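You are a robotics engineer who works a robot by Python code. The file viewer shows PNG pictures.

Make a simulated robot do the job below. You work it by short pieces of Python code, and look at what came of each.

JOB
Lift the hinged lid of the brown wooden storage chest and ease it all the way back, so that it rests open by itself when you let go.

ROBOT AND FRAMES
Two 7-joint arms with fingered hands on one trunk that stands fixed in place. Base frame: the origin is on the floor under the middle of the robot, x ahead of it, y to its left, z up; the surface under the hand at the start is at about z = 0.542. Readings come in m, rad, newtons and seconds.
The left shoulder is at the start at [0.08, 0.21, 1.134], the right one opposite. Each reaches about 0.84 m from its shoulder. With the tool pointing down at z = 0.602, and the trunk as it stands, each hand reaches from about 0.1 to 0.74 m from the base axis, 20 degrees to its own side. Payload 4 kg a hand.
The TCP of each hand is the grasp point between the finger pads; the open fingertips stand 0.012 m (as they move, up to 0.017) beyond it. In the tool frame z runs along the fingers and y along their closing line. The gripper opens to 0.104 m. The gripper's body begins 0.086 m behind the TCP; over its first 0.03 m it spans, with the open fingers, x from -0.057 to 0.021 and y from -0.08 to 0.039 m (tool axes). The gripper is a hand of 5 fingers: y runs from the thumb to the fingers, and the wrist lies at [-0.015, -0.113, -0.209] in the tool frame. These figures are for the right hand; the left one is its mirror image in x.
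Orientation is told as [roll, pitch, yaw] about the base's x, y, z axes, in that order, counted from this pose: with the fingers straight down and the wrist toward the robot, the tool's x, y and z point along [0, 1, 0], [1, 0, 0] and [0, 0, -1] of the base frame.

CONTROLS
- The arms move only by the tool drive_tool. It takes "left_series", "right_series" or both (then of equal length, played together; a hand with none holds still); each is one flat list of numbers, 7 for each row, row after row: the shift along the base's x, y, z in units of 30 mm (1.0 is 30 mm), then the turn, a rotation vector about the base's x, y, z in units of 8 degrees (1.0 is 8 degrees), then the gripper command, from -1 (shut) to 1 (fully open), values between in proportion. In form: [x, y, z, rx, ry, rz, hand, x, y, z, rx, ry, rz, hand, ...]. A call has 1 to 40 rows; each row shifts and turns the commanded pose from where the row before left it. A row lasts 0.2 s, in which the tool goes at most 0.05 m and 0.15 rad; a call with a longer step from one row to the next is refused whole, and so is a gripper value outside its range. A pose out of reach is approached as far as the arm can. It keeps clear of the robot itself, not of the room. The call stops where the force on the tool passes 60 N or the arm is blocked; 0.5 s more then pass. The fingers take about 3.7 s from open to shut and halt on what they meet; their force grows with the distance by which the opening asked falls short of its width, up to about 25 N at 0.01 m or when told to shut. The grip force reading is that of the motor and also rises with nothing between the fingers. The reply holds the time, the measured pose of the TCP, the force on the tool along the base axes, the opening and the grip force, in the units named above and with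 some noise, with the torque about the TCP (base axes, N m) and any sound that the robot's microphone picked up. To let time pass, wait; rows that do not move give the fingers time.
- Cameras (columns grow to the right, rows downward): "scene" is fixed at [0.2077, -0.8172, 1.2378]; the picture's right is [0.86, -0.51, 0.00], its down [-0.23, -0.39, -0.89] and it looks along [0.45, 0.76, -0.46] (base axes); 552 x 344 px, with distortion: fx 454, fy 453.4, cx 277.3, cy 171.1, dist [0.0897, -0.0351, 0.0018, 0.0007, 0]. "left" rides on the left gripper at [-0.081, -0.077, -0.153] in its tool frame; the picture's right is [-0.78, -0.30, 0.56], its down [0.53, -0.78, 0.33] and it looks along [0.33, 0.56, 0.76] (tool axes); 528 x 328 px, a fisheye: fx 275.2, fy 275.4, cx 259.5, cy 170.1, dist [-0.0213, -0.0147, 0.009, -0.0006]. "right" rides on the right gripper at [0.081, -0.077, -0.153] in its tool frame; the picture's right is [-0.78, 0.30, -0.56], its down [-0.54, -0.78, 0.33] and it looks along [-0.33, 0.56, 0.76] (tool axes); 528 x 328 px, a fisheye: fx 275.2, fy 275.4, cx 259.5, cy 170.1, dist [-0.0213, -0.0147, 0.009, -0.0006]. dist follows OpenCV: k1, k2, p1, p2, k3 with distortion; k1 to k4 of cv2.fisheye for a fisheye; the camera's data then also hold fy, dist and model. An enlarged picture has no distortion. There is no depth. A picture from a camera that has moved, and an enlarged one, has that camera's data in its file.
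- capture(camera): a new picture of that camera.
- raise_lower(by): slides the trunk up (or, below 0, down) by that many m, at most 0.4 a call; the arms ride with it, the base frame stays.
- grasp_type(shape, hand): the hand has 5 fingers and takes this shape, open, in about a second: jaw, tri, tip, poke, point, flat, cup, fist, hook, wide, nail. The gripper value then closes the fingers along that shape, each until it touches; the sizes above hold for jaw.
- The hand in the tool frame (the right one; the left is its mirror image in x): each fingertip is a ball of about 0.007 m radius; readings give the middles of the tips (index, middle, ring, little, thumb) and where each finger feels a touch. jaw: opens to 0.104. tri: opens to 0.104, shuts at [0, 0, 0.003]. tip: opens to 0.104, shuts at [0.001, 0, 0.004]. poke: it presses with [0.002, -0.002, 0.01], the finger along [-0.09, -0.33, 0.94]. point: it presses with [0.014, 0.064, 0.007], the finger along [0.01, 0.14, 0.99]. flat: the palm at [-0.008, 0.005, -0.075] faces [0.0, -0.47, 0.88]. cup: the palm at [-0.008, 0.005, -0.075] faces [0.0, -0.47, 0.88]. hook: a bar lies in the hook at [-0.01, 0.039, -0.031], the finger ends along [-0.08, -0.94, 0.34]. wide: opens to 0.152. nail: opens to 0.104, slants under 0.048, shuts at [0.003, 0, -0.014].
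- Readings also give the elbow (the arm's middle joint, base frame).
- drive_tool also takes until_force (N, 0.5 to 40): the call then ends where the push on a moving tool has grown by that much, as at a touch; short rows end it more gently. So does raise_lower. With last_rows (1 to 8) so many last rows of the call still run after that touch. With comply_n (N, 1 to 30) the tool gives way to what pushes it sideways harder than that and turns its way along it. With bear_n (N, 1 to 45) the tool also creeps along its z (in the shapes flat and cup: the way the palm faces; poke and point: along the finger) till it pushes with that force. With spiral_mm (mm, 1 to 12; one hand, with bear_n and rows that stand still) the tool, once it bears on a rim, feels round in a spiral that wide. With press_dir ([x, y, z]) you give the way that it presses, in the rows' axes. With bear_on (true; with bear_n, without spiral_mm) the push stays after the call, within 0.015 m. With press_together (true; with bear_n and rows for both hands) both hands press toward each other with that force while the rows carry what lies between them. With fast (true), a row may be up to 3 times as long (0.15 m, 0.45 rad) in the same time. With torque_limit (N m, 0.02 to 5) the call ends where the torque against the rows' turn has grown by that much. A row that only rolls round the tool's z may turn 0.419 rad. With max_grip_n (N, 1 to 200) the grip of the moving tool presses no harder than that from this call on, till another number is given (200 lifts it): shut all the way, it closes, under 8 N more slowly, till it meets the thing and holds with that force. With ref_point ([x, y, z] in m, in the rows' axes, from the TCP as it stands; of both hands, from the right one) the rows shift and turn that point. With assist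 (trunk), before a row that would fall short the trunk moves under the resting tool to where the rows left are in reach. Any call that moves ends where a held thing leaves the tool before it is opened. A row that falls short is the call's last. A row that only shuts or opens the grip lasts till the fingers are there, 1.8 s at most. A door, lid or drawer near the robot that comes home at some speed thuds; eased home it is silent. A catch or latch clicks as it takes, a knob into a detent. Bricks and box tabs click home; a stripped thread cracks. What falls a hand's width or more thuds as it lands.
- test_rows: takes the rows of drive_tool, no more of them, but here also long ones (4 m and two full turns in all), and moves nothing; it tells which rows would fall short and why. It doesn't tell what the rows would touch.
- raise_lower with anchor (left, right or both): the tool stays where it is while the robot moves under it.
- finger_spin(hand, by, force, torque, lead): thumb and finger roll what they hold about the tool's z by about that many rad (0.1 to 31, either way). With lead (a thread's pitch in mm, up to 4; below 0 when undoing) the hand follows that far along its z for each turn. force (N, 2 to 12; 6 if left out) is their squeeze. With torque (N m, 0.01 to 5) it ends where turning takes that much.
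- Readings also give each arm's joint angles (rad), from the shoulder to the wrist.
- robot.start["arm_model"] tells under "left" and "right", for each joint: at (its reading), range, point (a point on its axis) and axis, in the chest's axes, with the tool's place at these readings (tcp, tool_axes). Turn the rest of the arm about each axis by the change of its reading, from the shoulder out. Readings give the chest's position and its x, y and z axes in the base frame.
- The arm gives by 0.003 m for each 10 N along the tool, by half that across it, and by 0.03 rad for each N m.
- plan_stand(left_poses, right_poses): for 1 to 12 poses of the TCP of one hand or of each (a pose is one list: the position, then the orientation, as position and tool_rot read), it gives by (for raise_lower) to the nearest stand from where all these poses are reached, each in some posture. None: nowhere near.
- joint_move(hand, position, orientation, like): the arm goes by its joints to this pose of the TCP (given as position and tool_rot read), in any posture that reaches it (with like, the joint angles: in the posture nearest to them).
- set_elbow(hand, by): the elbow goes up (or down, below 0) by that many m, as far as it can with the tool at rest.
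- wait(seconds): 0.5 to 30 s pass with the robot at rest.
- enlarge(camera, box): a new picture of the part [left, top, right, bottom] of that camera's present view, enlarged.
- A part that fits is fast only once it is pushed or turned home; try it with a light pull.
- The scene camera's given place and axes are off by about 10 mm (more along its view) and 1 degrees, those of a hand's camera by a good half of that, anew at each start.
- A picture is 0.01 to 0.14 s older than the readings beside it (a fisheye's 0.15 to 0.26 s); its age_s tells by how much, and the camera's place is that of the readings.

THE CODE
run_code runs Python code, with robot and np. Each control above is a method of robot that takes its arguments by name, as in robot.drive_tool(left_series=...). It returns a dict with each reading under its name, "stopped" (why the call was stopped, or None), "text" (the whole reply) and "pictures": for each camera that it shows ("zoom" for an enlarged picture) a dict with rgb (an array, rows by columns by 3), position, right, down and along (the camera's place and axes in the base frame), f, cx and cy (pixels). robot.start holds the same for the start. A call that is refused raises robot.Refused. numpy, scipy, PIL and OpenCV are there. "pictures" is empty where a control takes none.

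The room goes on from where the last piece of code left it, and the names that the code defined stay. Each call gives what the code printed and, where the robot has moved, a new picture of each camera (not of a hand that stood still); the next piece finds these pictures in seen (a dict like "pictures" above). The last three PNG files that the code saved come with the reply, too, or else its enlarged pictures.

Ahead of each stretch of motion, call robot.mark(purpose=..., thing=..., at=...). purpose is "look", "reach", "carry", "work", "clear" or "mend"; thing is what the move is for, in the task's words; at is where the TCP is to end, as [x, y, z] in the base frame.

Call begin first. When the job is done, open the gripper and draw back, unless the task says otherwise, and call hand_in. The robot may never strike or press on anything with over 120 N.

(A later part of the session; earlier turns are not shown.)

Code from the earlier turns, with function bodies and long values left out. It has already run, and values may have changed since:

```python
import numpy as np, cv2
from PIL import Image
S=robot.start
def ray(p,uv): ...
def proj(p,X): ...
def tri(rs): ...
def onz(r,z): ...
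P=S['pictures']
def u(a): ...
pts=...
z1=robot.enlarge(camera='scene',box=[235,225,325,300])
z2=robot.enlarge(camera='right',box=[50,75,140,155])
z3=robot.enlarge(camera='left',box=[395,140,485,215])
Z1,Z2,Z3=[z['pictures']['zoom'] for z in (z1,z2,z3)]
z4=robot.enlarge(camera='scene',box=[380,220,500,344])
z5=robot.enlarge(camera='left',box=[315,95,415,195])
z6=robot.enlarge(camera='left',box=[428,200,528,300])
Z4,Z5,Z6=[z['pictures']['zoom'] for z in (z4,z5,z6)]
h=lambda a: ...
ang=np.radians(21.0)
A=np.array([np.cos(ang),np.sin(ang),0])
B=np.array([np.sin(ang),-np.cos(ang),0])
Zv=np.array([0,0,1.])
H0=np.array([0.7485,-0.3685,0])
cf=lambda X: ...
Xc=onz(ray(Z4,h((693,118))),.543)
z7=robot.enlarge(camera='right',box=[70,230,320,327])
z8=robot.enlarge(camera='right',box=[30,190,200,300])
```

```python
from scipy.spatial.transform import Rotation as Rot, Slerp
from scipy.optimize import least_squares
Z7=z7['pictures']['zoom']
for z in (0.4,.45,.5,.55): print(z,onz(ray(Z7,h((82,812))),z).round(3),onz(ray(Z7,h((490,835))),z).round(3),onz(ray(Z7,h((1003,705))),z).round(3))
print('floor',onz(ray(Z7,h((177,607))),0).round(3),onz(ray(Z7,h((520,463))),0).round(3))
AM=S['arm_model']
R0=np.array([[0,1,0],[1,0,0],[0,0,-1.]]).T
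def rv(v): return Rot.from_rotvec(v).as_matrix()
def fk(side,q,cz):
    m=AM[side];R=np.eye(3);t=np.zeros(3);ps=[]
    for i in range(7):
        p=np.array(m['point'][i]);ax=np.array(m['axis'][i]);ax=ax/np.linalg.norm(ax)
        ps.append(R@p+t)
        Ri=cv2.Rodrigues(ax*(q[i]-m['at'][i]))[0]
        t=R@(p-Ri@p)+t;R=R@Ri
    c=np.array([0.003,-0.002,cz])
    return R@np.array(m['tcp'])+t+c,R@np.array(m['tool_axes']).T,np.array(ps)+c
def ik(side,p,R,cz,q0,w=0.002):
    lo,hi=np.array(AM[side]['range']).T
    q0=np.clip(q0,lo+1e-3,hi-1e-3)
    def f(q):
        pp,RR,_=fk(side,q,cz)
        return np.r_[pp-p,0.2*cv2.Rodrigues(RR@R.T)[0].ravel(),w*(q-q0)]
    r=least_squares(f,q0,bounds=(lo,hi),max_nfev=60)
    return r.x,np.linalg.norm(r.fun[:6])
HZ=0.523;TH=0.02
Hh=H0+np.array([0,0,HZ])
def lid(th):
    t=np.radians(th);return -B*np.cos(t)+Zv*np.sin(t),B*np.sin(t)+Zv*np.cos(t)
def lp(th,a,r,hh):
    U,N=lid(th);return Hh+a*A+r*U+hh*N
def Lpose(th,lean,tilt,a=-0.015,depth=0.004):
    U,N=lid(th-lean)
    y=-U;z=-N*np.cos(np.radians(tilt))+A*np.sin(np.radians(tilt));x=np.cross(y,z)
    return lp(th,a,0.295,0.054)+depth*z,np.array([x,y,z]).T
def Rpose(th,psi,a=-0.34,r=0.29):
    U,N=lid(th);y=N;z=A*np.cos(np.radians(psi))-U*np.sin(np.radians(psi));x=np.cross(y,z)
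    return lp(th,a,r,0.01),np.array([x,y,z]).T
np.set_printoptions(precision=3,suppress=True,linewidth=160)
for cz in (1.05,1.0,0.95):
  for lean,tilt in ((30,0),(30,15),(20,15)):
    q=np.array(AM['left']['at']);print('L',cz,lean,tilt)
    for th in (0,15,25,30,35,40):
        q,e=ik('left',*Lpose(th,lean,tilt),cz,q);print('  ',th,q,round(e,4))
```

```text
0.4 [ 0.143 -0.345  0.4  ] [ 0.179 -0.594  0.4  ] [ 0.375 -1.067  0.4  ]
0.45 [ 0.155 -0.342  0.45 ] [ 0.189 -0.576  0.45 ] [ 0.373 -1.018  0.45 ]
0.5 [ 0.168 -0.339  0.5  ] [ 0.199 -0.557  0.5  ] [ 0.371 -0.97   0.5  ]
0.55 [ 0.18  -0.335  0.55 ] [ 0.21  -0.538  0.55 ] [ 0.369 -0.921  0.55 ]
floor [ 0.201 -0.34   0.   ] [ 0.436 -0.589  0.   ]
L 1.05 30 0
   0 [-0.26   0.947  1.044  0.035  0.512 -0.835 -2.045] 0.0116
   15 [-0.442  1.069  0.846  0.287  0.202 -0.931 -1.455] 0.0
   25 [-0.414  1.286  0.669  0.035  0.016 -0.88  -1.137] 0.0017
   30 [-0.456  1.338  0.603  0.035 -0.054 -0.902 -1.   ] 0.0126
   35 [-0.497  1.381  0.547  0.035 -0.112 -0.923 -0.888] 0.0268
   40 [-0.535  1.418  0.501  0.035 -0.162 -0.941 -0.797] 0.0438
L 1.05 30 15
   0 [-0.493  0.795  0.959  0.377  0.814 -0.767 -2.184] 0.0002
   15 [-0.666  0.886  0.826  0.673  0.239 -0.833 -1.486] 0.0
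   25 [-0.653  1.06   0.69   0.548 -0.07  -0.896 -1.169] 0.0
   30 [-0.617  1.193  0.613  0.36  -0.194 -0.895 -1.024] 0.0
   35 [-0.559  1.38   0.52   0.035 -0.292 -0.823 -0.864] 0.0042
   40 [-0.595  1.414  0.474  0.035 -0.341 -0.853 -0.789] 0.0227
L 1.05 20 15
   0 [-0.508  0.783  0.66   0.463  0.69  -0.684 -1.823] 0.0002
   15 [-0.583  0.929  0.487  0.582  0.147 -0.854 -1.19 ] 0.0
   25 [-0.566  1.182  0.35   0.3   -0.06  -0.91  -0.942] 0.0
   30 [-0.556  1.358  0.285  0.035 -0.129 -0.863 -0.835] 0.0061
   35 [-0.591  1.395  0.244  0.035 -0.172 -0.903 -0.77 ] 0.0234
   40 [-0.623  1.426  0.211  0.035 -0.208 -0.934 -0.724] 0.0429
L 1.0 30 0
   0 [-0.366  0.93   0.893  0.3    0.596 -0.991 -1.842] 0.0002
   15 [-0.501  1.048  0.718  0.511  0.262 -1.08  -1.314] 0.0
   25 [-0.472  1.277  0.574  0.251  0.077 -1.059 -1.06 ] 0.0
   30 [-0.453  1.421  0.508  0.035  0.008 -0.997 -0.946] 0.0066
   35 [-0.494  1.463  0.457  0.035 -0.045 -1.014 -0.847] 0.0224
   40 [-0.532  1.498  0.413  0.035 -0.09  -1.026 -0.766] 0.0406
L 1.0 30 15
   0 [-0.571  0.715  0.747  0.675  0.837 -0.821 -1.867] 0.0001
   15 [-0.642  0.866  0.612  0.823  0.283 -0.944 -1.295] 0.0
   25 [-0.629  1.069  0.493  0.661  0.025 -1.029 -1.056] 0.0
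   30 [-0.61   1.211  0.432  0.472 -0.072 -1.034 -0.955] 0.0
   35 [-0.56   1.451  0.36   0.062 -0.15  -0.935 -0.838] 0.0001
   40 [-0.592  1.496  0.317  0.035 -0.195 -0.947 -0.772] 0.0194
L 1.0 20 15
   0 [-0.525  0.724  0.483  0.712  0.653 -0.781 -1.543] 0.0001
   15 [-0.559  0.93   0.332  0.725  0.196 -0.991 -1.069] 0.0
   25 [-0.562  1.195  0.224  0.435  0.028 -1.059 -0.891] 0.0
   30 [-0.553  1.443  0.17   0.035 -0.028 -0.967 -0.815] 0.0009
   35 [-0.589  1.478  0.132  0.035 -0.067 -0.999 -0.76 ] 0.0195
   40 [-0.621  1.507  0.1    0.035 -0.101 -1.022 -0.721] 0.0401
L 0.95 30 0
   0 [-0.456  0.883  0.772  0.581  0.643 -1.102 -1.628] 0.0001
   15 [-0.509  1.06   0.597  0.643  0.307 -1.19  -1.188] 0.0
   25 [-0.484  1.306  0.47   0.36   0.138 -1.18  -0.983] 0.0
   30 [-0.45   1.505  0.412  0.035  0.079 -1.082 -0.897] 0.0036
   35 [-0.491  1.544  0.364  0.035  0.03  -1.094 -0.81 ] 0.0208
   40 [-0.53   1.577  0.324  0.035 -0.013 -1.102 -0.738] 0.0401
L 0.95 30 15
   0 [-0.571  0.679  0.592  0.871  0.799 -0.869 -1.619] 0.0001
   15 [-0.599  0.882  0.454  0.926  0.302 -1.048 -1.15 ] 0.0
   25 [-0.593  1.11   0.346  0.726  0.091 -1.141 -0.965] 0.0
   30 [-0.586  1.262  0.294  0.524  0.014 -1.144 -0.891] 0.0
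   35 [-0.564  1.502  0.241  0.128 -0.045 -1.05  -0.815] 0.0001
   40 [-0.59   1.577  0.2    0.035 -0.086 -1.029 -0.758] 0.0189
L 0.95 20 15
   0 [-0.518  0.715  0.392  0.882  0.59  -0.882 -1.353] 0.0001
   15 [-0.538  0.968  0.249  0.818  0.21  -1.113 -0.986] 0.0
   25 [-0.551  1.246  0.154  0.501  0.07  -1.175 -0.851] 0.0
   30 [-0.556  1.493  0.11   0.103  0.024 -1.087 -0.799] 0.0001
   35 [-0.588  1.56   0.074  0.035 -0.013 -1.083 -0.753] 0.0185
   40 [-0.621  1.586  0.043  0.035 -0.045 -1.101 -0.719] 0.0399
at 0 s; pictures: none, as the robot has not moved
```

```python
for cz in (1.03,):
  for psi,a,r in ((0,-.34,.29),(0,-.34,.22),(-20,-.34,.29),(20,-.34,.29),(45,-.335,.31),(70,-.25,.32)):
    q=np.array(AM['right']['at']);print('R',cz,psi,a,r)
    p0=np.array(S['right_position'])-[0,0,1.133-cz];p1,R1=Rpose(30,psi,a,r)
    sl=Slerp([0,1],Rot.from_matrix([R0,R1]))
    for s in np.linspace(0,1,15):
        q,e=ik('right',p0+(p1-p0)*s,sl(s).as_matrix(),cz,q)
    for th in (30,45,60,75,90,105,120):
        q,e=ik('right',*Rpose(th,psi,a,r),cz,q);ps=fk('right',q,cz)[2];print('  ',th,q,round(e,4),'elbow',ps[3],'wrist',ps[5])
```

```text
R 1.03 0 -0.34 0.29
   30 [ 1.703 -0.431 -0.23   1.214  1.945 -1.836 -1.694] 0.0 elbow [ 0.095 -0.069  0.766] wrist [ 0.132 -0.295  0.571]
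   45 [ 1.724 -0.51  -0.266  1.532  1.935 -1.568 -1.264] 0.0 elbow [ 0.1   -0.049  0.778] wrist [ 0.14  -0.315  0.644]
   60 [ 1.724 -0.451 -0.352  1.729  1.835 -1.269 -0.826] 0.0 elbow [ 0.096 -0.064  0.769] wrist [ 0.154 -0.353  0.709]
   75 [ 1.693 -0.248 -0.448  1.786  1.653 -1.002 -0.32 ] 0.0 elbow [ 0.083 -0.12   0.744] wrist [ 0.174 -0.406  0.762]
   90 [ 1.628  0.039 -0.502  1.695  1.446 -0.856  0.214] 0.0 elbow [ 0.072 -0.205  0.73 ] wrist [ 0.199 -0.469  0.798]
   105 [ 1.548  0.324 -0.511  1.471  1.336 -0.837  0.615] 0.0 elbow [ 0.073 -0.29   0.741] wrist [ 0.225 -0.539  0.815]
   120 [ 1.454  0.583 -0.501  1.123  1.361 -0.871  0.812] 0.0 elbow [ 0.089 -0.362  0.771] wrist [ 0.253 -0.61   0.813]
R 1.03 0 -0.34 0.22
   30 [ 1.709 -0.175 -0.403  0.923  2.074 -1.758 -1.783] 0.0 elbow [ 0.083 -0.14   0.738] wrist [ 0.153 -0.351  0.536]
   45 [ 1.712 -0.275 -0.368  1.227  2.036 -1.515 -1.378] 0.0 elbow [ 0.088 -0.112  0.747] wrist [ 0.158 -0.362  0.595]
   60 [ 1.695 -0.269 -0.392  1.42   1.961 -1.252 -0.991] 0.0 elbow [ 0.085 -0.113  0.746] wrist [ 0.167 -0.386  0.649]
   75 [ 1.659 -0.166 -0.434  1.508  1.824 -1.015 -0.566] 0.0 elbow [ 0.078 -0.143  0.738] wrist [ 0.181 -0.422  0.694]
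   90 [ 1.615  0.01  -0.477  1.486  1.638 -0.861 -0.098] 0.0 elbow [ 0.072 -0.196  0.73 ] wrist [ 0.199 -0.469  0.728]
   105 [ 1.564  0.221 -0.512  1.354  1.48  -0.809  0.332] 0.0 elbow [ 0.071 -0.26   0.734] wrist [ 0.219 -0.522  0.748]
   120 [ 1.494  0.439 -0.532  1.118  1.429 -0.828  0.633] 0.0 elbow [ 0.079 -0.323  0.752] wrist [ 0.24  -0.577  0.752]
R 1.03 -20 -0.34 0.29
   30 [ 1.596 -0.163 -0.413  0.914  2.112 -1.964 -1.633] 0.0 elbow [ 0.075 -0.144  0.737] wrist [ 0.17  -0.345  0.536]
   45 [ 1.618 -0.265 -0.381  1.218  2.17  -1.711 -1.216] 0.0 elbow [ 0.078 -0.114  0.746] wrist [ 0.174 -0.356  0.594]
   60 [ 1.619 -0.261 -0.407  1.412  2.178 -1.406 -0.87 ] 0.0 elbow [ 0.078 -0.116  0.745] wrist [ 0.184 -0.38   0.648]
   75 [ 1.595 -0.159 -0.447  1.5    2.135 -1.094 -0.532] 0.0 elbow [ 0.074 -0.146  0.737] wrist [ 0.197 -0.416  0.694]
   90 [ 1.557  0.016 -0.485  1.478  2.032 -0.833 -0.158] 0.0 elbow [ 0.071 -0.198  0.73 ] wrist [ 0.215 -0.462  0.727]
   105 [ 1.531  0.228 -0.54   1.348  1.892 -0.669  0.243] 0.0 elbow [ 0.073 -0.263  0.734] wrist [ 0.235 -0.515  0.747]
   120 [ 1.487  0.453 -0.598  1.112  1.809 -0.601  0.585] 0.0 elbow [ 0.079 -0.328  0.754] wrist [ 0.257 -0.571  0.752]
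R 1.03 20 -0.34 0.29
   30 [ 1.694 -0.672 -0.135  1.436  1.949 -1.64  -1.882] 0.0 elbow [ 0.103 -0.01   0.808] wrist [ 0.116 -0.233  0.607]
   45 [ 1.714 -0.75  -0.205  1.795  1.822 -1.342 -1.424] 0.0 elbow [0.108 0.006 0.824] wrist [ 0.128 -0.265  0.696]
   60 [ 1.746 -0.633 -0.357  2.012  1.515 -1.086 -0.83 ] 0.0 elbow [ 0.107 -0.02   0.8  ] wrist [ 0.148 -0.317  0.772]
   75 [ 1.78  -0.291 -0.566  2.036  1.121 -0.97  -0.076] 0.0001 elbow [ 0.092 -0.109  0.748] wrist [ 0.175 -0.385  0.832]
   90 [ 1.65   0.148 -0.587  1.861  0.955 -0.989  0.543] 0.0 elbow [ 0.068 -0.238  0.731] wrist [ 0.206 -0.466  0.87 ]
   105 [ 1.535  0.486 -0.548  1.532  1.008 -1.063  0.811] 0.0 elbow [ 0.075 -0.336  0.757] wrist [ 0.239 -0.553  0.885]
   120 [ 1.408  0.763 -0.497  1.066  1.135 -1.116  0.854] 0.0 elbow [ 0.103 -0.405  0.802] wrist [ 0.273 -0.641  0.876]
R 1.03 45 -0.335 0.31
   30 [ 1.523 -0.996 -0.191  1.622  2.243 -1.275 -2.392] 0.0 elbow [0.064 0.051 0.884] wrist [ 0.13  -0.135  0.657]
   45 [ 1.455 -1.09  -0.303  2.06   2.004 -0.771 -1.949] 0.0 elbow [0.043 0.061 0.908] wrist [ 0.148 -0.182  0.766]
   60 [ 1.867 -1.021 -0.592  2.327  0.951 -0.839 -0.938] 0.0001 elbow [0.147 0.045 0.888] wrist [ 0.175 -0.253  0.859]
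   75 [ 1.867 -0.152 -1.004  2.286  0.273 -1.103  0.458] 0.0002 elbow [ 0.081 -0.153  0.736] wrist [ 0.21  -0.344  0.928]
   90 [ 1.585  0.495 -0.773  1.968  0.553 -1.32   0.938] 0.0 elbow [ 0.065 -0.341  0.76 ] wrist [ 0.251 -0.449  0.97 ]
   105 [ 1.448  0.8   -0.645  1.497  0.802 -1.372  0.952] 0.0 elbow [ 0.094 -0.415  0.81 ] wrist [ 0.293 -0.56   0.982]
   120 [ 1.282  1.069 -0.55   0.847  0.973 -1.362  0.797] 0.0 elbow [ 0.143 -0.458  0.872] wrist [ 0.336 -0.671  0.962]
R 1.03 70 -0.25 0.32
   30 [ 1.538 -1.063 -0.712  1.431 -0.293  1.092 -0.282] 0.0 elbow [0.058 0.058 0.898] wrist [ 0.258 -0.027  0.689]
   45 [ 1.487 -1.152 -0.931  1.876  0.079  0.509 -0.648] 0.0001 elbow [0.041 0.066 0.919] wrist [ 0.279 -0.083  0.811]
   60 [ 1.697 -0.899 -1.369  2.103  1.828  0.592 -2.38 ] 0.0003 elbow [0.091 0.027 0.847] wrist [ 0.312 -0.166  0.914]
   75 [ 1.867 -0.298 -1.571  2.175  2.438  1.014 -2.36 ] 0.0602 elbow [ 0.087 -0.121  0.744] wrist [ 0.296 -0.242  0.923]
   90 [ 0.365  0.74   0.205  1.699  2.862  1.701 -2.529] 0.0002 elbow [ 0.258 -0.274  0.796] wrist [ 0.398 -0.392  1.035]
   105 [ 0.47   1.057  0.426  1.163  2.862  1.666 -2.662] 0.0 elbow [ 0.309 -0.318  0.868] wrist [ 0.447 -0.519  1.044]
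   120 [ 0.799  1.531  0.484  0.035  2.862  1.323 -2.584] 0.0004 elbow [ 0.295 -0.419  1.002] wrist [ 0.494 -0.643  1.018]
at 0 s; pictures: none, as the robot has not moved
```

```python
rng=np.random.default_rng(0)
def allik(side,p,R,cz,n=40):
    lo,hi=np.array(AM[side]['range']).T;out=[]
    for i in range(n):
        q,e=ik(side,p,R,cz,rng.uniform(lo,hi),w=0.0005)
        if e<0.002: out.append((min((q-lo).min(),(hi-q).min()),q,fk(side,q,cz)[2]))
    return out
import time;t0=time.time()
for cz in (1.03,0.95):
  for psi,a,r in ((0,-.34,.29),(-25,-.34,.30),(25,-.34,.29),(60,-.2,.325)):
    o=allik('right',*Rpose(32,psi,a,r),cz,n=30)
    o=[x for x in o if x[2][3][1]<-0.17 or x[2][3][0]>0.2]
    o.sort(key=lambda x:-x[0]);print(cz,psi,a,r)
    for m,q,ps in o[:5]: print('   ',round(m,2),q,'elbow',ps[3],'wrist',ps[5])
print(time.time()-t0)
```

```text
1.03 0 -0.34 0.29
    0.64 [ 0.067 -0.484  0.305  1.263 -0.207  1.363  0.999] elbow [-0.075 -0.195  0.773] wrist [ 0.132 -0.296  0.581]
    0.57 [-0.465 -0.581  0.373  1.263  0.246  1.368  0.709] elbow [-0.084 -0.285  0.79 ] wrist [ 0.132 -0.296  0.581]
    0.54 [-0.6   -0.611  0.373  1.263  0.373  1.393  0.63 ] elbow [-0.078 -0.311  0.795] wrist [ 0.132 -0.296  0.581]
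    0.5 [-0.781 -0.653  0.363  1.263  0.546  1.444  0.526] elbow [-0.064 -0.345  0.803] wrist [ 0.132 -0.296  0.581]
    0.45 [-1.002 -0.703  0.333  1.263  0.757  1.533  0.409] elbow [-0.037 -0.383  0.814] wrist [ 0.132 -0.296  0.581]
1.03 -25 -0.34 0.3
    0.28 [-0.879 -0.427  0.782  0.926  0.08   1.728  1.074] elbow [-0.018 -0.307  0.763] wrist [ 0.18  -0.348  0.54 ]
    0.2 [-0.029 -0.189  0.646  0.926  2.602 -1.804 -1.738] elbow [ 0.009 -0.201  0.739] wrist [ 0.18  -0.348  0.54 ]
    0.2 [ 0.004 -0.184  0.629  0.926  2.588 -1.808 -1.732] elbow [ 0.01  -0.199  0.738] wrist [ 0.18  -0.348  0.54 ]
    0.18 [-1.341 -0.617  0.581  0.926  0.626  1.831  0.791] elbow [ 0.027 -0.391  0.796] wrist [ 0.18  -0.348  0.54 ]
    0.16 [ 0.404 -0.147  0.385  0.926  2.454 -1.852 -1.669] elbow [ 0.027 -0.18   0.736] wrist [ 0.18  -0.348  0.54 ]
1.03 25 -0.34 0.29
    0.48 [ 0.174 -0.675  0.01   1.536  0.163  1.054  0.41 ] elbow [-0.119 -0.176  0.808] wrist [ 0.118 -0.221  0.629]
    0.48 [ 0.111 -0.676  0.019  1.536  0.226  1.061  0.366] elbow [-0.121 -0.188  0.808] wrist [ 0.118 -0.221  0.629]
    0.47 [-0.154 -0.682  0.053  1.536  0.48   1.119  0.19 ] elbow [-0.122 -0.241  0.81 ] wrist [ 0.118 -0.221  0.629]
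    0.46 [-0.346 -0.69   0.075  1.536  0.652  1.184  0.078] elbow [-0.114 -0.279  0.811] wrist [ 0.118 -0.221  0.629]
    0.46 [-0.384 -0.692  0.08   1.536  0.685  1.199  0.057] elbow [-0.111 -0.287  0.812] wrist [ 0.118 -0.221  0.629]
1.03 60 -0.2 0.325
    0.69 [ 0.787 -0.225 -1.241  1.44   1.151  1.317 -1.054] elbow [ 0.016 -0.173  0.739] wrist [ 0.281 -0.036  0.7  ]
    0.56 [ 0.412 -0.095 -1.032  1.44   1.321  1.45  -1.101] elbow [ 0.039 -0.211  0.733] wrist [ 0.281 -0.036  0.7  ]
    0.52 [ 0.13  -0.066 -0.792  1.441  1.364  1.486 -1.11 ] elbow [ 0.046 -0.221  0.732] wrist [ 0.281 -0.036  0.699]
    0.49 [-0.442 -0.047 -0.262  1.441 -1.736 -1.521  2.025] elbow [ 0.053 -0.23   0.732] wrist [ 0.281 -0.036  0.7  ]
    0.46 [-0.998 -0.047  0.264  1.441 -1.707 -1.546  2.021] elbow [ 0.058 -0.236  0.732] wrist [ 0.281 -0.036  0.7  ]
0.95 0 -0.34 0.29
    0.38 [-0.511 -0.771  0.366  1.627  0.373  1.19   0.616] elbow [-0.117 -0.313  0.748] wrist [ 0.132 -0.296  0.581]
    0.25 [-0.67  -0.815  0.363  1.628 -2.612 -1.242 -2.642] elbow [-0.105 -0.349  0.758] wrist [ 0.132 -0.296  0.581]
    0.23 [-1.044 -0.917  0.319  1.628  0.872  1.438  0.263] elbow [-0.05  -0.424  0.783] wrist [ 0.132 -0.296  0.581]
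    0.0 [-0.416 -0.747  0.363  1.628 -2.861 -1.167 -2.454] elbow [-0.121 -0.292  0.743] wrist [ 0.132 -0.296  0.581]
    0.0 [-0.415 -0.747  0.363  1.628 -2.862 -1.167 -2.454] elbow [-0.121 -0.292  0.743] wrist [ 0.132 -0.296  0.581]
0.95 -25 -0.34 0.3
    0.52 [-0.535 -0.527  0.653  1.346 -0.039  1.484  1.207] elbow [-0.067 -0.284  0.699] wrist [ 0.18  -0.348  0.54 ]
    0.51 [-0.333 -0.457  0.624  1.346 -0.198  1.498  1.325] elbow [-0.062 -0.248  0.688] wrist [ 0.18  -0.348  0.54 ]
    0.5 [-0.829 -0.652  0.64   1.346  0.235  1.505  1.003] elbow [-0.06  -0.346  0.722] wrist [ 0.18  -0.348  0.54 ]
    0.49 [-0.207 -0.419  0.592  1.346 -0.283  1.514  1.388] elbow [-0.056 -0.228  0.683] wrist [ 0.18  -0.348  0.54 ]
    0.34 [-1.173 -0.809  0.548  1.346  0.589  1.616  0.749] elbow [-0.018 -0.418  0.756] wrist [ 0.18  -0.348  0.54 ]
0.95 25 -0.34 0.29
    0.33 [-0.001 -0.822  0.036  1.869  0.384  0.902  0.212] elbow [-0.153 -0.211  0.76 ] wrist [ 0.118 -0.221  0.629]
    0.33 [-0.019 -0.822  0.039  1.869  0.403  0.907  0.196] elbow [-0.153 -0.215  0.76 ] wrist [ 0.118 -0.221  0.629]
    0.32 [-0.261 -0.832  0.071  1.869  0.645  0.997  0.007] elbow [-0.147 -0.27   0.763] wrist [ 0.118 -0.221  0.629]
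    0.24 [-1.17  -0.912  0.144  1.869  1.3    1.574 -0.392] elbow [-0.019 -0.439  0.783] wrist [ 0.118 -0.22   0.629]
    0.22 [-1.028 -0.897  0.139  1.87  -1.926 -1.467  2.784] elbow [-0.049 -0.421  0.779] wrist [ 0.118 -0.22   0.629]
0.95 60 -0.2 0.325
    0.6 [ 0.495 -0.096 -1.132  1.701  1.354  1.406 -1.368] elbow [ 0.039 -0.209  0.653] wrist [ 0.281 -0.036  0.7  ]
    0.51 [-0.655 -0.038 -0.06   1.701 -1.708 -1.492  1.758] elbow [ 0.057 -0.231  0.651] wrist [ 0.281 -0.036  0.7  ]
    0.51 [-0.668 -0.038 -0.049  1.701  1.434  1.493 -1.383] elbow [ 0.057 -0.231  0.651] wrist [ 0.281 -0.036  0.699]
    0.5 [-1.028 -0.039  0.299  1.701  1.446  1.507 -1.385] elbow [ 0.06  -0.234  0.652] wrist [ 0.281 -0.036  0.7  ]
    0.5 [-1.113 -0.04   0.381  1.701  1.449  1.51  -1.386] elbow [ 0.061 -0.235  0.652] wrist [ 0.281 -0.036  0.7  ]
8.974252700805664
at 0 s; pictures: none, as the robot has not moved
```

```python
for z in (0.4,.45,.5,.55,.6): print(z,onz(ray(Z7,h((122,785))),z).round(3))
z9=robot.enlarge(camera='right',box=[30,220,180,327])
z10=robot.enlarge(camera='left',box=[440,170,527,270])
for i,z in enumerate((z9,z10)):
    print({a:(np.round(b,4).tolist() if not isinstance(b,str) else b) for a,b in z['pictures']['zoom'].items() if a in('f','cx','cy')})
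    im=z['pictures']['zoom']['rgb'];im=(255*(im/255.)**0.7).astype('uint8')
    Image.fromarray(im).resize((im.shape[1]*2,im.shape[0]*2),Image.LANCZOS).save(f'z{i}.png')
cz=1.01
for psi in (10,20):
    q=np.array([-0.3,-0.7,0.1,1.55,0.55,1.2,0.2])
    p,R=Rpose(32,psi,-.337,.295)
    qpre,e=ik('right',p-0.07*R[:,2],R,cz,q);ps=fk('right',qpre,cz)[2];print('pre',p-0.07*R[:,2],qpre,e,ps[3],ps[5]);q=qpre
    for th in (32,40,50,60,70,80,90,100,110,120):
        q,e=ik('right',*Rpose(th,psi,-.337,.295),cz,q);ps=fk('right',q,cz)[2];print('  ',th,q,round(e,4),'elbow',ps[3],'wrist',ps[5])
    q0=np.array(AM['right']['at'])
    for s in np.linspace(0,1,9):
        pp,RR,ps=fk('right',q0+(qpre-q0)*s,cz);print('     path',pp,'el',ps[3],'wr',ps[5])
```

```text
0.4 [ 0.158 -0.356  0.4  ]
0.45 [ 0.17  -0.352  0.45 ]
0.5 [ 0.181 -0.349  0.5  ]
0.55 [ 0.193 -0.345  0.55 ]
0.6 [ 0.205 -0.341  0.6  ]
{'f': 476.6, 'cx': 671.6, 'cy': -10.8}
{'f': 565.4, 'cx': -442.2, 'cy': 82.9}
pre [ 0.278 -0.276  0.694] [-0.443 -0.881  0.174  1.52   0.491  1.387  0.437] 1.079933791402714e-05 [-0.141 -0.312  0.834] [ 0.055 -0.277  0.609]
   32 [-0.483 -0.701  0.233  1.494  0.494  1.235  0.387] 0.0 elbow [-0.106 -0.304  0.793] wrist [ 0.123 -0.262  0.603]
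   40 [-0.487 -0.784  0.29   1.674  0.593  1.065  0.462] 0.0 elbow [-0.121 -0.311  0.811] wrist [ 0.128 -0.276  0.647]
   50 [-0.502 -0.861  0.412  1.85   0.732  0.84   0.564] 0.0 elbow [-0.133 -0.319  0.828] wrist [ 0.138 -0.3    0.699]
   60 [-0.535 -0.901  0.596  1.963  0.893  0.592  0.671] 0.0 elbow [-0.136 -0.326  0.837] wrist [ 0.15  -0.333  0.745]
   70 [-0.598 -0.901  0.834  2.001  1.066  0.322  0.771] 0.0 elbow [-0.129 -0.336  0.834] wrist [ 0.165 -0.372  0.785]
   80 [-0.697 -0.858  1.11   1.958  1.195  0.033  0.879] 0.0 elbow [-0.109 -0.347  0.821] wrist [ 0.183 -0.418  0.817]
   90 [-0.875 -0.884  1.353  1.84   1.263 -0.162  1.054] 0.0 elbow [-0.085 -0.379  0.823] wrist [ 0.202 -0.468  0.84 ]
   100 [-1.052 -0.966  1.507  1.66   1.502 -0.286  1.051] 0.0 elbow [-0.06  -0.416  0.841] wrist [ 0.222 -0.52   0.853]
   110 [-1.215 -1.003  1.649  1.427  1.706 -0.447  0.995] 0.0 elbow [-0.026 -0.44   0.848] wrist [ 0.243 -0.574  0.856]
   120 [-1.388 -1.041  1.766  1.138  1.868 -0.608  0.937] 0.0 elbow [ 0.015 -0.46   0.856] wrist [ 0.264 -0.628  0.849]
     path [ 0.415 -0.378  0.919] el [ 0.176 -0.453  0.861] wr [ 0.301 -0.393  1.128]
     path [ 0.514 -0.309  0.92 ] el [ 0.198 -0.391  0.801] wr [ 0.343 -0.39   1.065]
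     path [ 0.579 -0.26   0.914] el [ 0.19  -0.323  0.754] wr [ 0.377 -0.364  0.986]
     path [ 0.612 -0.234  0.877] el [ 0.153 -0.262  0.723] wr [ 0.39  -0.32   0.898]
     path [ 0.607 -0.221  0.81 ] el [ 0.093 -0.219  0.71 ] wr [ 0.373 -0.268  0.809]
     path [ 0.559 -0.219  0.735] el [ 0.021 -0.203  0.716] wr [ 0.321 -0.224  0.727]
     path [ 0.476 -0.228  0.68 ] el [-0.05  -0.217  0.74 ] wr [ 0.24  -0.204  0.661]
     path [ 0.377 -0.249  0.665] el [-0.107 -0.256  0.78 ] wr [ 0.145 -0.22   0.62 ]
     path [ 0.278 -0.276  0.694] el [-0.141 -0.312  0.834] wr [ 0.055 -0.277  0.609]
pre [ 0.277 -0.265  0.7  ] [-0.295 -0.922  0.053  1.649  0.53   1.288  0.238] 5.233293769128911e-06 [-0.16  -0.283  0.845] [ 0.05  -0.236  0.635]
   32 [-0.317 -0.718  0.111  1.593  0.547  1.139  0.195] 0.0 elbow [-0.122 -0.275  0.797] wrist [ 0.119 -0.231  0.622]
   40 [-0.319 -0.796  0.18   1.786  0.651  0.942  0.249] 0.0 elbow [-0.137 -0.279  0.814] wrist [ 0.125 -0.247  0.67 ]
   50 [-0.317 -0.851  0.324  1.976  0.806  0.665  0.319] 0.0 elbow [-0.148 -0.279  0.827] wrist [ 0.136 -0.276  0.726]
   60 [-0.292 -0.822  0.54   2.096  0.98   0.317  0.381] 0.0 elbow [-0.144 -0.268  0.818] wrist [ 0.15  -0.313  0.777]
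   70 [-0.235 -0.634  0.815  2.124  0.997 -0.155  0.536] 0.0 elbow [-0.106 -0.241  0.776] wrist [ 0.167 -0.358  0.819]
   80 [-0.509 -0.485  1.266  2.056  0.958 -0.514  0.757] 0.0 elbow [-0.055 -0.265  0.748] wrist [ 0.187 -0.409  0.852]
   90 [-0.916 -0.648  1.636  1.905  1.004 -0.612  1.037] 0.0 elbow [-0.045 -0.341  0.77 ] wrist [ 0.208 -0.465  0.875]
   100 [-1.134 -0.817  1.793  1.69   1.185 -0.671  1.122] 0.0 elbow [-0.028 -0.398  0.802] wrist [ 0.231 -0.524  0.888]
   110 [-1.307 -0.931  1.899  1.421  1.393 -0.752  1.082] 0.0 elbow [ 0.    -0.434  0.826] wrist [ 0.254 -0.583  0.89 ]
   120 [-1.484 -1.017  1.997  1.092  1.575 -0.86   0.988] 0.0 elbow [ 0.041 -0.459  0.846] wrist [ 0.276 -0.642  0.88 ]
     path [ 0.415 -0.378  0.919] el [ 0.176 -0.453  0.861] wr [ 0.301 -0.393  1.128]
     path [ 0.508 -0.31   0.915] el [ 0.194 -0.393  0.8  ] wr [ 0.339 -0.389  1.064]
     path [ 0.569 -0.26   0.909] el [ 0.183 -0.326  0.753] wr [ 0.368 -0.363  0.987]
     path [ 0.599 -0.232  0.878] el [ 0.146 -0.264  0.722] wr [ 0.379 -0.321  0.904]
     path [ 0.594 -0.218  0.821] el [ 0.086 -0.219  0.71 ] wr [ 0.361 -0.27   0.821]
     path [ 0.551 -0.215  0.752] el [ 0.014 -0.198  0.717] wr [ 0.313 -0.224  0.745]
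     path [ 0.473 -0.222  0.698] el [-0.058 -0.203  0.744] wr [ 0.237 -0.196  0.685]
     path [ 0.377 -0.241  0.678] el [-0.12  -0.234  0.787] wr [ 0.144 -0.198  0.647]
     path [ 0.277 -0.265  0.7  ] el [-0.16  -0.283  0.845] wr [ 0.05  -0.236  0.635]
at 0 s; pictures: z0.png, z1.png
```

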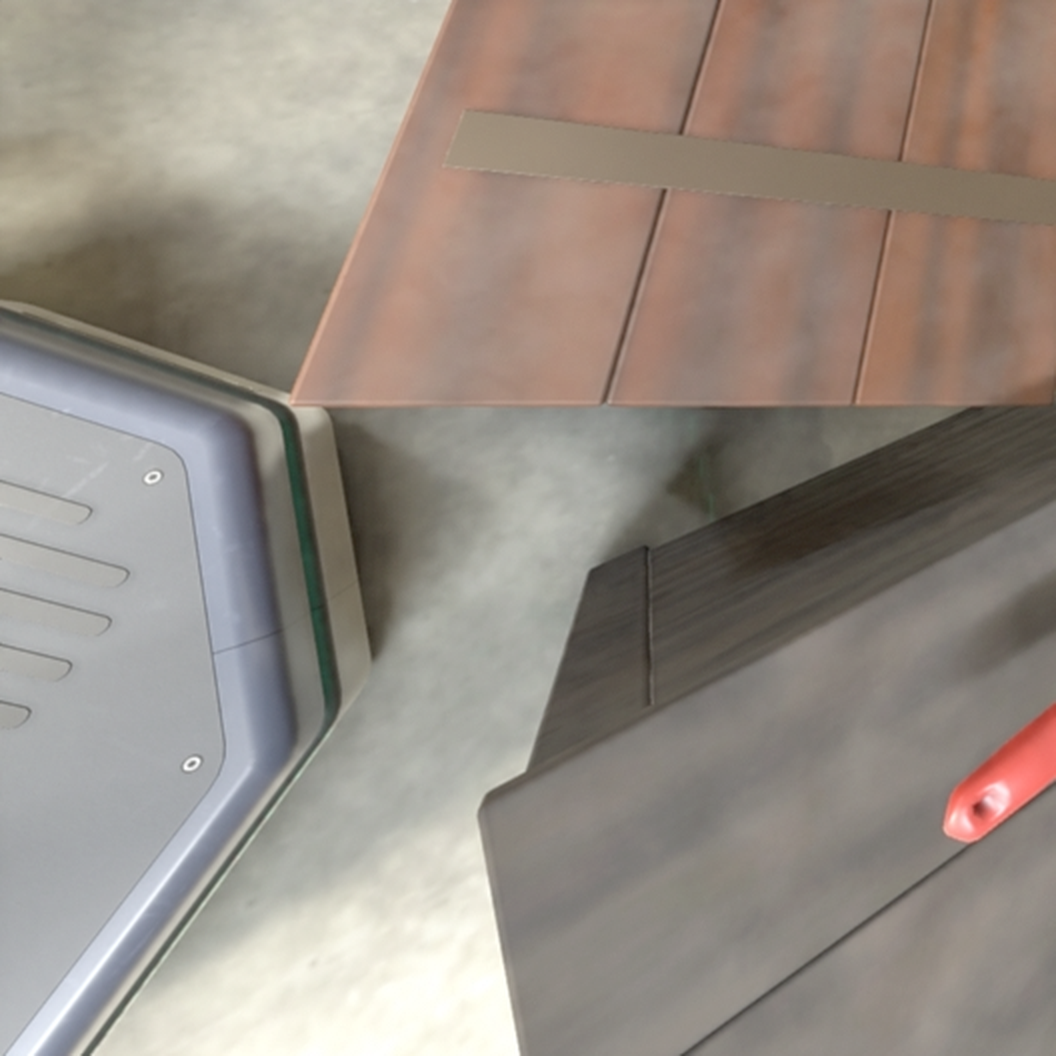

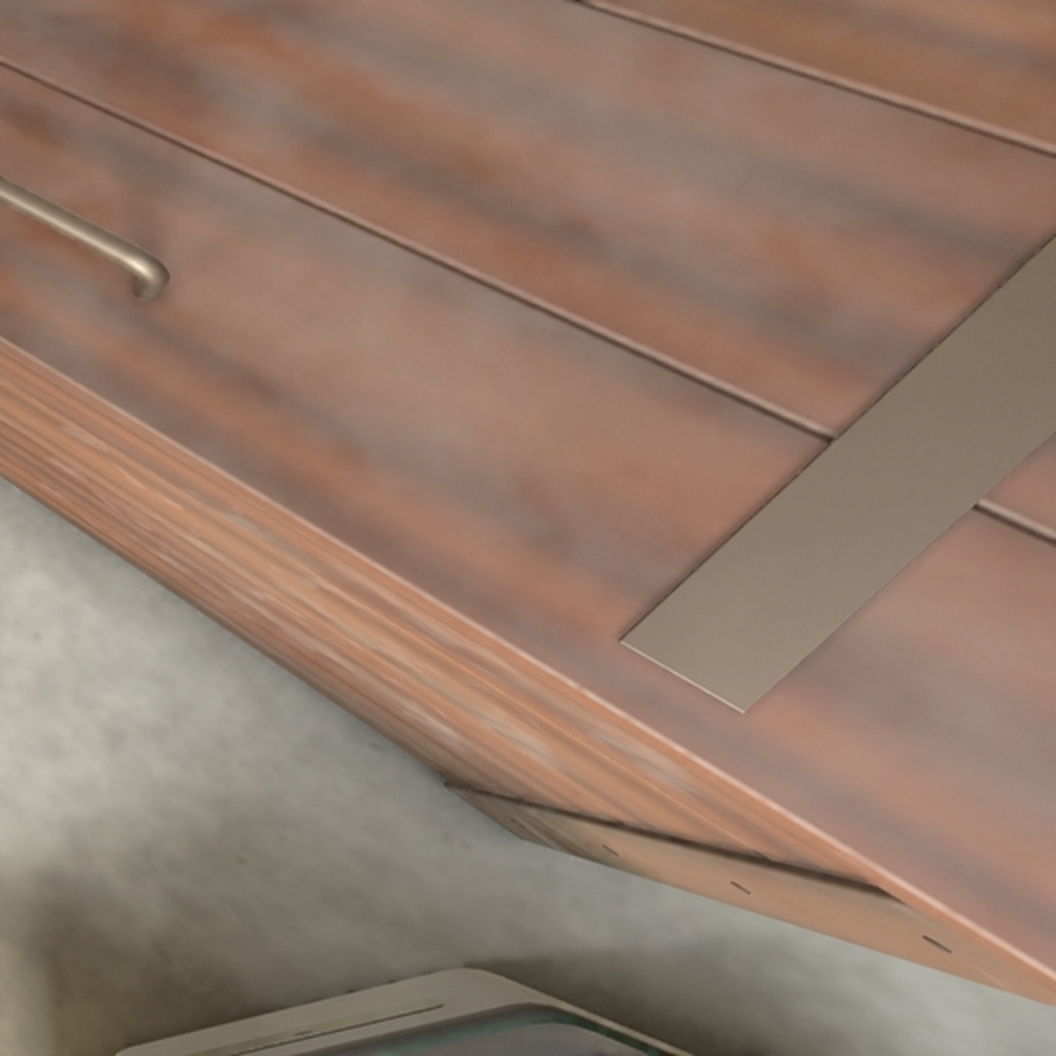

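```python
def Rof(rpy): return Rot.from_euler('xyz',rpy).as_matrix()@R0
def rpyof(R): return Rot.from_matrix(R@R0.T).as_euler('xyz')
def rows(p,R,poses,g):
    out=[];g=np.broadcast_to(g,(len(poses),))
    for (p1,R1),gi in zip(poses,g):
        out+=list((p1-p)/0.03)+list(Rot.from_matrix(R1@R.T).as_rotvec()/np.radians(8))+[float(gi)];p,R=p1,R1
    return [float(x) for x in out]
def curve(ctrl,Ra,Rb,n,rend=1.0,ease=True):
    ctrl=np.array(ctrl);sl=Slerp([0,1],Rot.from_matrix([Ra,Rb]));out=[]
    for s in np.linspace(0,1,n+1)[1:]:
        if ease: s=0.4*s+0.6*(3*s*s-2*s**3)
        c=ctrl.copy()
        while len(c)>1: c=c[:-1]*(1-s)+c[1:]*s
        out.append((c[0],sl(min(1,s/rend)).as_matrix()))
    return out
pr=np.array(S['right_position']);Rr=Rof(S['right_tool_rot']);pl=np.array(S['left_position']);Rl=Rof(S['left_tool_rot'])
dz=np.array([0,0,0.12])
for psi,a,r in ((20,-.337,.295),(35,-.335,.305),(45,-.32,.315),(50,-.27,.32),(60,-.25,.32),(60,-.2,.32),(45,-.22,.32),(75,-.27,.32)):
    p,R=Rpose(32,psi,a,r)
    ps=curve([pr,p-0.06*R[:,2]+dz],Rr,R,20)+[(Rpose(t,psi,a,r)[0]+dz,Rpose(t,psi,a,r)[1]) for t in range(32,120,5)]
    t=robot.test_rows(right_series=rows(pr,Rr,ps,1))
    print(psi,a,r,t['text'])
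print(t)
```

```text
20 -0.337 0.295 every row is in reach
right fingertips at the last pose, as now bent (base frame): [[0.507, -0.67, 0.879], [0.5, -0.665, 0.864], [0.489, -0.663, 0.851], [0.466, -0.666, 0.845], [0.466, -0.571, 0.928]]
35 -0.335 0.305 right hand would fall short: row 9, 10, 11, 12, 13, 14, 15, 16, 17, 18, 19, 20, 21, 22, 23, 24, 25 (row 9: the arm would meet the robot's body; short by 0.015 m and 0.07 rad; another posture of the arm reaches the last pose; with assist the robot looks for a place from which the rows are in reach)
right fingertips at the last pose, as now bent (base frame): [[0.512, -0.673, 0.888], [0.501, -0.67, 0.874], [0.487, -0.67, 0.864], [0.464, -0.677, 0.864], [0.47, -0.575, 0.937]]
45 -0.32 0.315 right hand would fall short: row 8, 9, 10, 11, 12, 13, 14, 15, 16, 17, 18, 19, 20, 21, 22, 23, 24, 25, 26, 27, 28 (row 8: the arm would meet the robot's body; short by 0.008 m and 0.035 rad; another posture of the arm reaches the last pose; with assist the robot looks for a place from which the rows are in reach)
right fingertips at the last pose, as now bent (base frame): [[0.527, -0.671, 0.896], [0.515, -0.67, 0.884], [0.5, -0.672, 0.876], [0.477, -0.68, 0.879], [0.485, -0.574, 0.946]]
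50 -0.27 0.32 right hand would fall short: row 8, 9, 10, 11, 12, 13, 14, 15, 16, 17, 18, 19, 20, 21, 22, 23, 24, 25, 26 (row 8: the arm would meet the robot's body; short by 0.004 m and 0.017 rad; another posture of the arm reaches the last pose; with assist the robot looks for a place from which the rows are in reach)
right fingertips at the last pose, as now bent (base frame): [[0.575, -0.654, 0.9], [0.562, -0.655, 0.889], [0.546, -0.657, 0.882], [0.524, -0.666, 0.887], [0.532, -0.557, 0.95]]
60 -0.25 0.32 right hand would fall short: row 9, 10, 11, 12, 13, 14, 15, 16, 17, 18, 19, 20, 21, 22, 23, 24, 25 (row 9: the arm would meet the robot's body; short by 0.018 m and 0.087 rad; another posture of the arm reaches the last pose; with assist the robot looks for a place from which the rows are in reach)
right fingertips at the last pose, as now bent (base frame): [[0.593, -0.647, 0.899], [0.579, -0.649, 0.89], [0.562, -0.652, 0.885], [0.542, -0.663, 0.894], [0.551, -0.55, 0.95]]
60 -0.2 0.32 every row is in reach
right fingertips at the last pose, as now bent (base frame): [[0.64, -0.629, 0.899], [0.626, -0.631, 0.89], [0.609, -0.635, 0.885], [0.589, -0.645, 0.894], [0.597, -0.533, 0.95]]
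45 -0.22 0.32 right hand would fall short: row 10, 11, 12, 13, 14, 15, 16, 17, 18, 19, 20, 21, 29, 30, 31, 32, 33, 34, 35, 36, 37 (row 10: the arm would meet the robot's body; short by 0.018 m and 0.087 rad; another posture of the arm reaches the last pose; with assist the robot looks for a place from which the rows are in reach)
right fingertips at the last pose, as now bent (base frame): [[0.622, -0.637, 0.9], [0.609, -0.636, 0.888], [0.594, -0.638, 0.88], [0.571, -0.646, 0.883], [0.579, -0.54, 0.95]]
75 -0.27 0.32 right hand would fall short: row 9, 10, 11, 12, 13, 14, 15, 16, 17, 18, 19, 20, 21, 22, 23 (row 9: the arm would meet the robot's body; short by 0.016 m and 0.087 rad; another posture of the arm reaches the last pose; with assist the robot looks for a place from which the rows are in reach)
right fingertips at the last pose, as now bent (base frame): [[0.575, -0.653, 0.897], [0.559, -0.658, 0.892], [0.542, -0.664, 0.891], [0.526, -0.675, 0.905], [0.532, -0.558, 0.95]]
{'stopped': None, 'text': "right hand would fall short: row 9, 10, 11, 12, 13, 14, 15, 16, 17, 18, 19, 20, 21, 22, 23 (row 9: the arm would meet the robot's body; short by 0.016 m and 0.087 rad; another posture of the arm reaches the last pose; with assist the robot looks for a place from which the rows are in reach)\nright fingertips at the last pose, as now bent (base frame): [[0.575, -0.653, 0.897], [0.559, -0.658, 0.892], [0.542, -0.664, 0.891], [0.526, -0.675, 0.905], [0.532, -0.558, 0.95]]", 'right hand would fall short': "row 9, 10, 11, 12, 13, 14, 15, 16, 17, 18, 19, 20, 21, 22, 23 (row 9: the arm would meet the robot's body; short by 0.016 m and 0.087 rad; another posture of the arm reaches the last pose; with assist the robot looks for a place from which the rows are in reach)", 'right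 fingertips at the last pose, as now bent (base frame)': [[0.575, -0.653, 0.897], [0.559, -0.658, 0.892], [0.542, -0.664, 0.891], [0.526, -0.675, 0.905], [0.532, -0.558, 0.95]], 'pictures': {}}
at 0 s; pictures: scene
```

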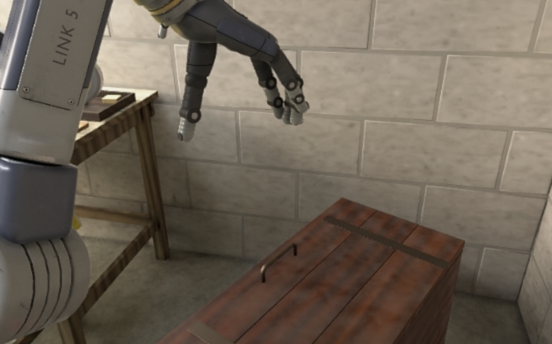

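```python
HZ=0.524;Hh=H0+np.array([0,0,HZ])
dz=np.array([0,0,0.12]);TH1=32
LP=lambda th:Lpose(th,28,16,a=-0.025,depth=0.007)
for psi,r in ((20,.295),(20,.305),(24,.30),(28,.30)):
    RP=lambda th:Rpose(th,psi,-.337,r)
    pL,RL=LP(0);pR,RR=RP(TH1)
    Lpre=pL-0.045*RL[:,2]+dz;Rpre=pR-0.068*RR[:,2]+dz
    cl=curve([pl,Lpre-0.1*RL[:,2],Lpre],Rl,RL,18);cr=curve([pr,Rpre],Rr,RR,18)
    up=lambda pr_:(pr_[0]+dz,pr_[1])
    l2=cl+[up(LP(t)) for t in (0,8,16,24,28,32,34)];r2=cr+[cr[-1]]*5+[up(RP(32))]*2
    print(psi,r,robot.test_rows(left_series=rows(pl,Rl,l2,0),right_series=rows(pr,Rr,r2,1))['text'].split('\n')[0])
    r3=cr+[up(RP(t)) for t in range(32,120,4)]
    print(robot.test_rows(right_series=rows(pr,Rr,r3,1))['text'].split('\n')[0])
print(Lpre,Rpre)
for c,p_,R_ in ((cl,pl,Rl),(cr,pr,Rr)):
    m=np.array(rows(p_,R_,c,0)).reshape(-1,7);print(np.linalg.norm(m[:,:3],axis=1).max()*.03,np.linalg.norm(m[:,3:6],axis=1).max()*np.radians(8))
q=np.array(AM['left']['at'])
for th in (0,15,25,32,34):
    q,e=ik('left',*LP(th),1.013,q);print(th,q,round(e,4),fk('left',q,1.013)[2][[3,5]].ravel())
```

```text
20 0.295 every row is in reach
every row is in reach
20 0.305 every row is in reach
every row is in reach
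24 0.3 every row is in reach
every row is in reach
28 0.3 every row is in reach
every row is in reach
[ 0.604 -0.09   0.73 ] [ 0.279 -0.253  0.828]
0.031438788953539375 0.09006742902773804
0.02036605975777986 0.10216735043662316
0 [-0.59   0.686  0.703  0.679  0.847 -0.765 -1.855] 0.0001 [0.222 0.099 0.772 0.512 0.064 0.7  ]
15 [-0.661  0.837  0.58   0.827  0.257 -0.912 -1.261] 0.0 [0.241 0.071 0.8   0.534 0.006 0.82 ]
25 [-0.649  1.041  0.466  0.667 -0.001 -1.012 -1.025] 0.0 [ 0.274  0.051  0.847  0.555 -0.048  0.89 ]
32 [-0.62   1.256  0.38   0.369 -0.129 -1.013 -0.884] 0.0 [ 0.304  0.041  0.903  0.572 -0.093  0.932]
34 [-0.603  1.351  0.354  0.21  -0.161 -0.978 -0.839] 0.0 [ 0.314  0.04   0.93   0.577 -0.106  0.943]
at 0 s; pictures: scene
```

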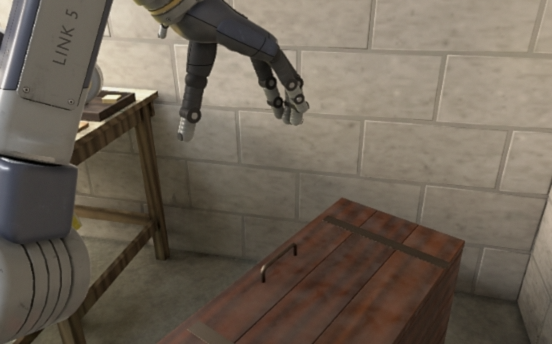

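```python
PSI,RG,AG=24,.30,-.337
RP=lambda th:Rpose(th,PSI,AG,RG)
pL,RL=LP(0);pR,RR=RP(TH1)
Lpre=pL-0.045*RL[:,2]+dz;Rpre=pR-0.068*RR[:,2]+dz
cl=curve([pl,Lpre-0.1*RL[:,2],Lpre],Rl,RL,18);cr=curve([pr,Rpre],Rr,RR,18)
robot.mark(purpose='reach',thing='lid handle of the brown wooden storage chest',at=Lpre.round(3).tolist())
GL=-0.33
r=robot.drive_tool(left_series=rows(pl,Rl,cl,np.clip(np.linspace(0.9,-0.7,18),GL,1)),right_series=rows(pr,Rr,cr,1))
print(r['text'])
```

```text
time_s: 4.9
left_position: [0.6023, -0.0888, 0.731]
left_tool_rot: [0.273, -0.49, -1.198]
left_wrist_force: [-0.1, -0.3, 0.8]
left_ft_torque: [-0.02, 0.0, 0.03]
left_gripper_width: 0.0354
left_gripper_force: 0.1
left_shape: jaw
left_fingertips: [[-0.0062, 0.0248, 0.0044], [0.0116, 0.0242, 0.0044], [0.0265, 0.0254, 0.0002], [0.0416, 0.0281, -0.0119], [-0.0008, -0.0247, 0.0028]]
left_joint angles: [-0.372, 0.517, 0.115, 0.979, 0.986, -0.74, -1.48]
left_elbow: [0.1988, 0.1579, 0.8643]
right_position: [0.2766, -0.2549, 0.8262]
right_tool_rot: [1.146, -1.013, -1.199]
right_wrist_force: [0.2, -0.1, 0.1]
right_ft_torque: [-0.01, -0.03, 0.03]
right_gripper_width: 0.1037
right_gripper_force: 0.0
right_shape: jaw
right_fingertips: [[0.0057, 0.0577, 0.0024], [-0.0104, 0.0594, 0.0043], [-0.0283, 0.0593, -0.0003], [-0.0434, 0.0568, -0.0189], [0.0001, -0.0589, 0.0018]]
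right_joint angles: [1.527, -0.84, 0.115, 1.696, 2.079, -1.642, -1.763]
right_elbow: [0.0712, 0.0278, 0.9496]
left joints allow a turn about the tool's z of: [1.571, -0.873]
right joints allow a turn about the tool's z of: [0.873, -1.92]
trunk travel left (down, up): [-0.509, 0.331]
chest position: [0.0018, -0.0009, 1.1345]
chest axes: [[1.0, 0.0, -0.0017], [0.0, 1.0, 0.0], [0.0017, 0.0, 1.0]]
at 5 s; pictures: scene, right, left
```

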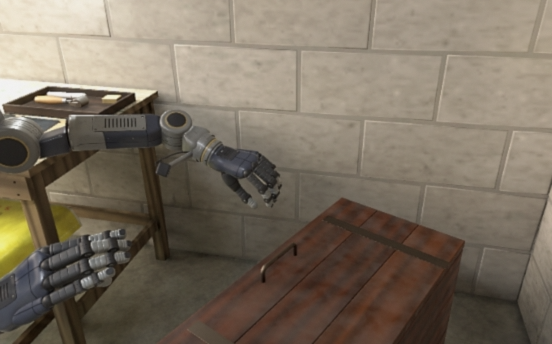

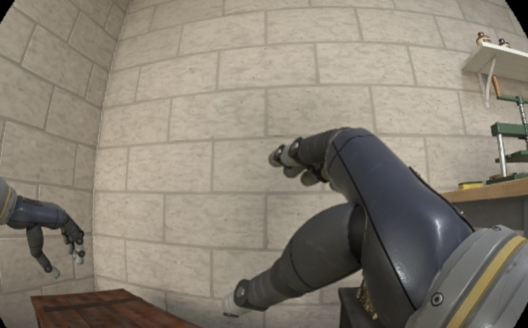

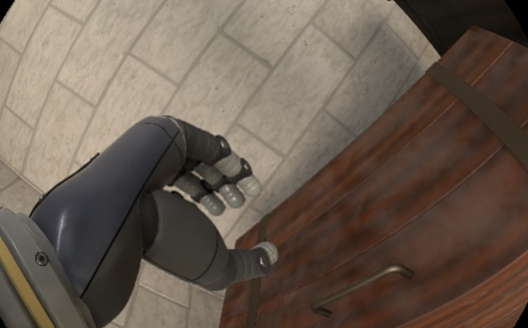

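```python
P2={k:v for k,v in seen.items()}
za=robot.enlarge(camera='right',box=[320,260,410,325])['pictures']['zoom']
zb=robot.enlarge(camera='left',box=[300,250,430,326])['pictures']['zoom']
def show(z,name,pts3=(),s=2,gam=0.7):
    im=(255*(z['rgb']/255.)**gam).astype('uint8');im=cv2.resize(im,None,fx=s,fy=s,interpolation=cv2.INTER_CUBIC)
    for X in pts3:
        uv=(proj(z,X)[0]+.5)*s-.5
        if np.abs(uv).max()<5000: cv2.circle(im,(int(round(uv[0])),int(round(uv[1]))),3,(0,255,0),1)
    Image.fromarray(im).save(name)
def model(th): return [lp(th,a,.295,hh) for a in(-.06,.06) for hh in (.018,.054)]+[lp(th,a,.295,.054) for a in(-.03,0,.03)]+[lp(th,a,r_,hh) for a in(-.364,.364) for r_ in (0,.115,.23,.346) for hh in (0,.018)]
show(za,'z0.png');show(zb,'z1.png',model(0));show(P2['left'],'z2.png',model(0),3)
```

```text
at 5 s; pictures: z0.png, z1.png, z2.png
```

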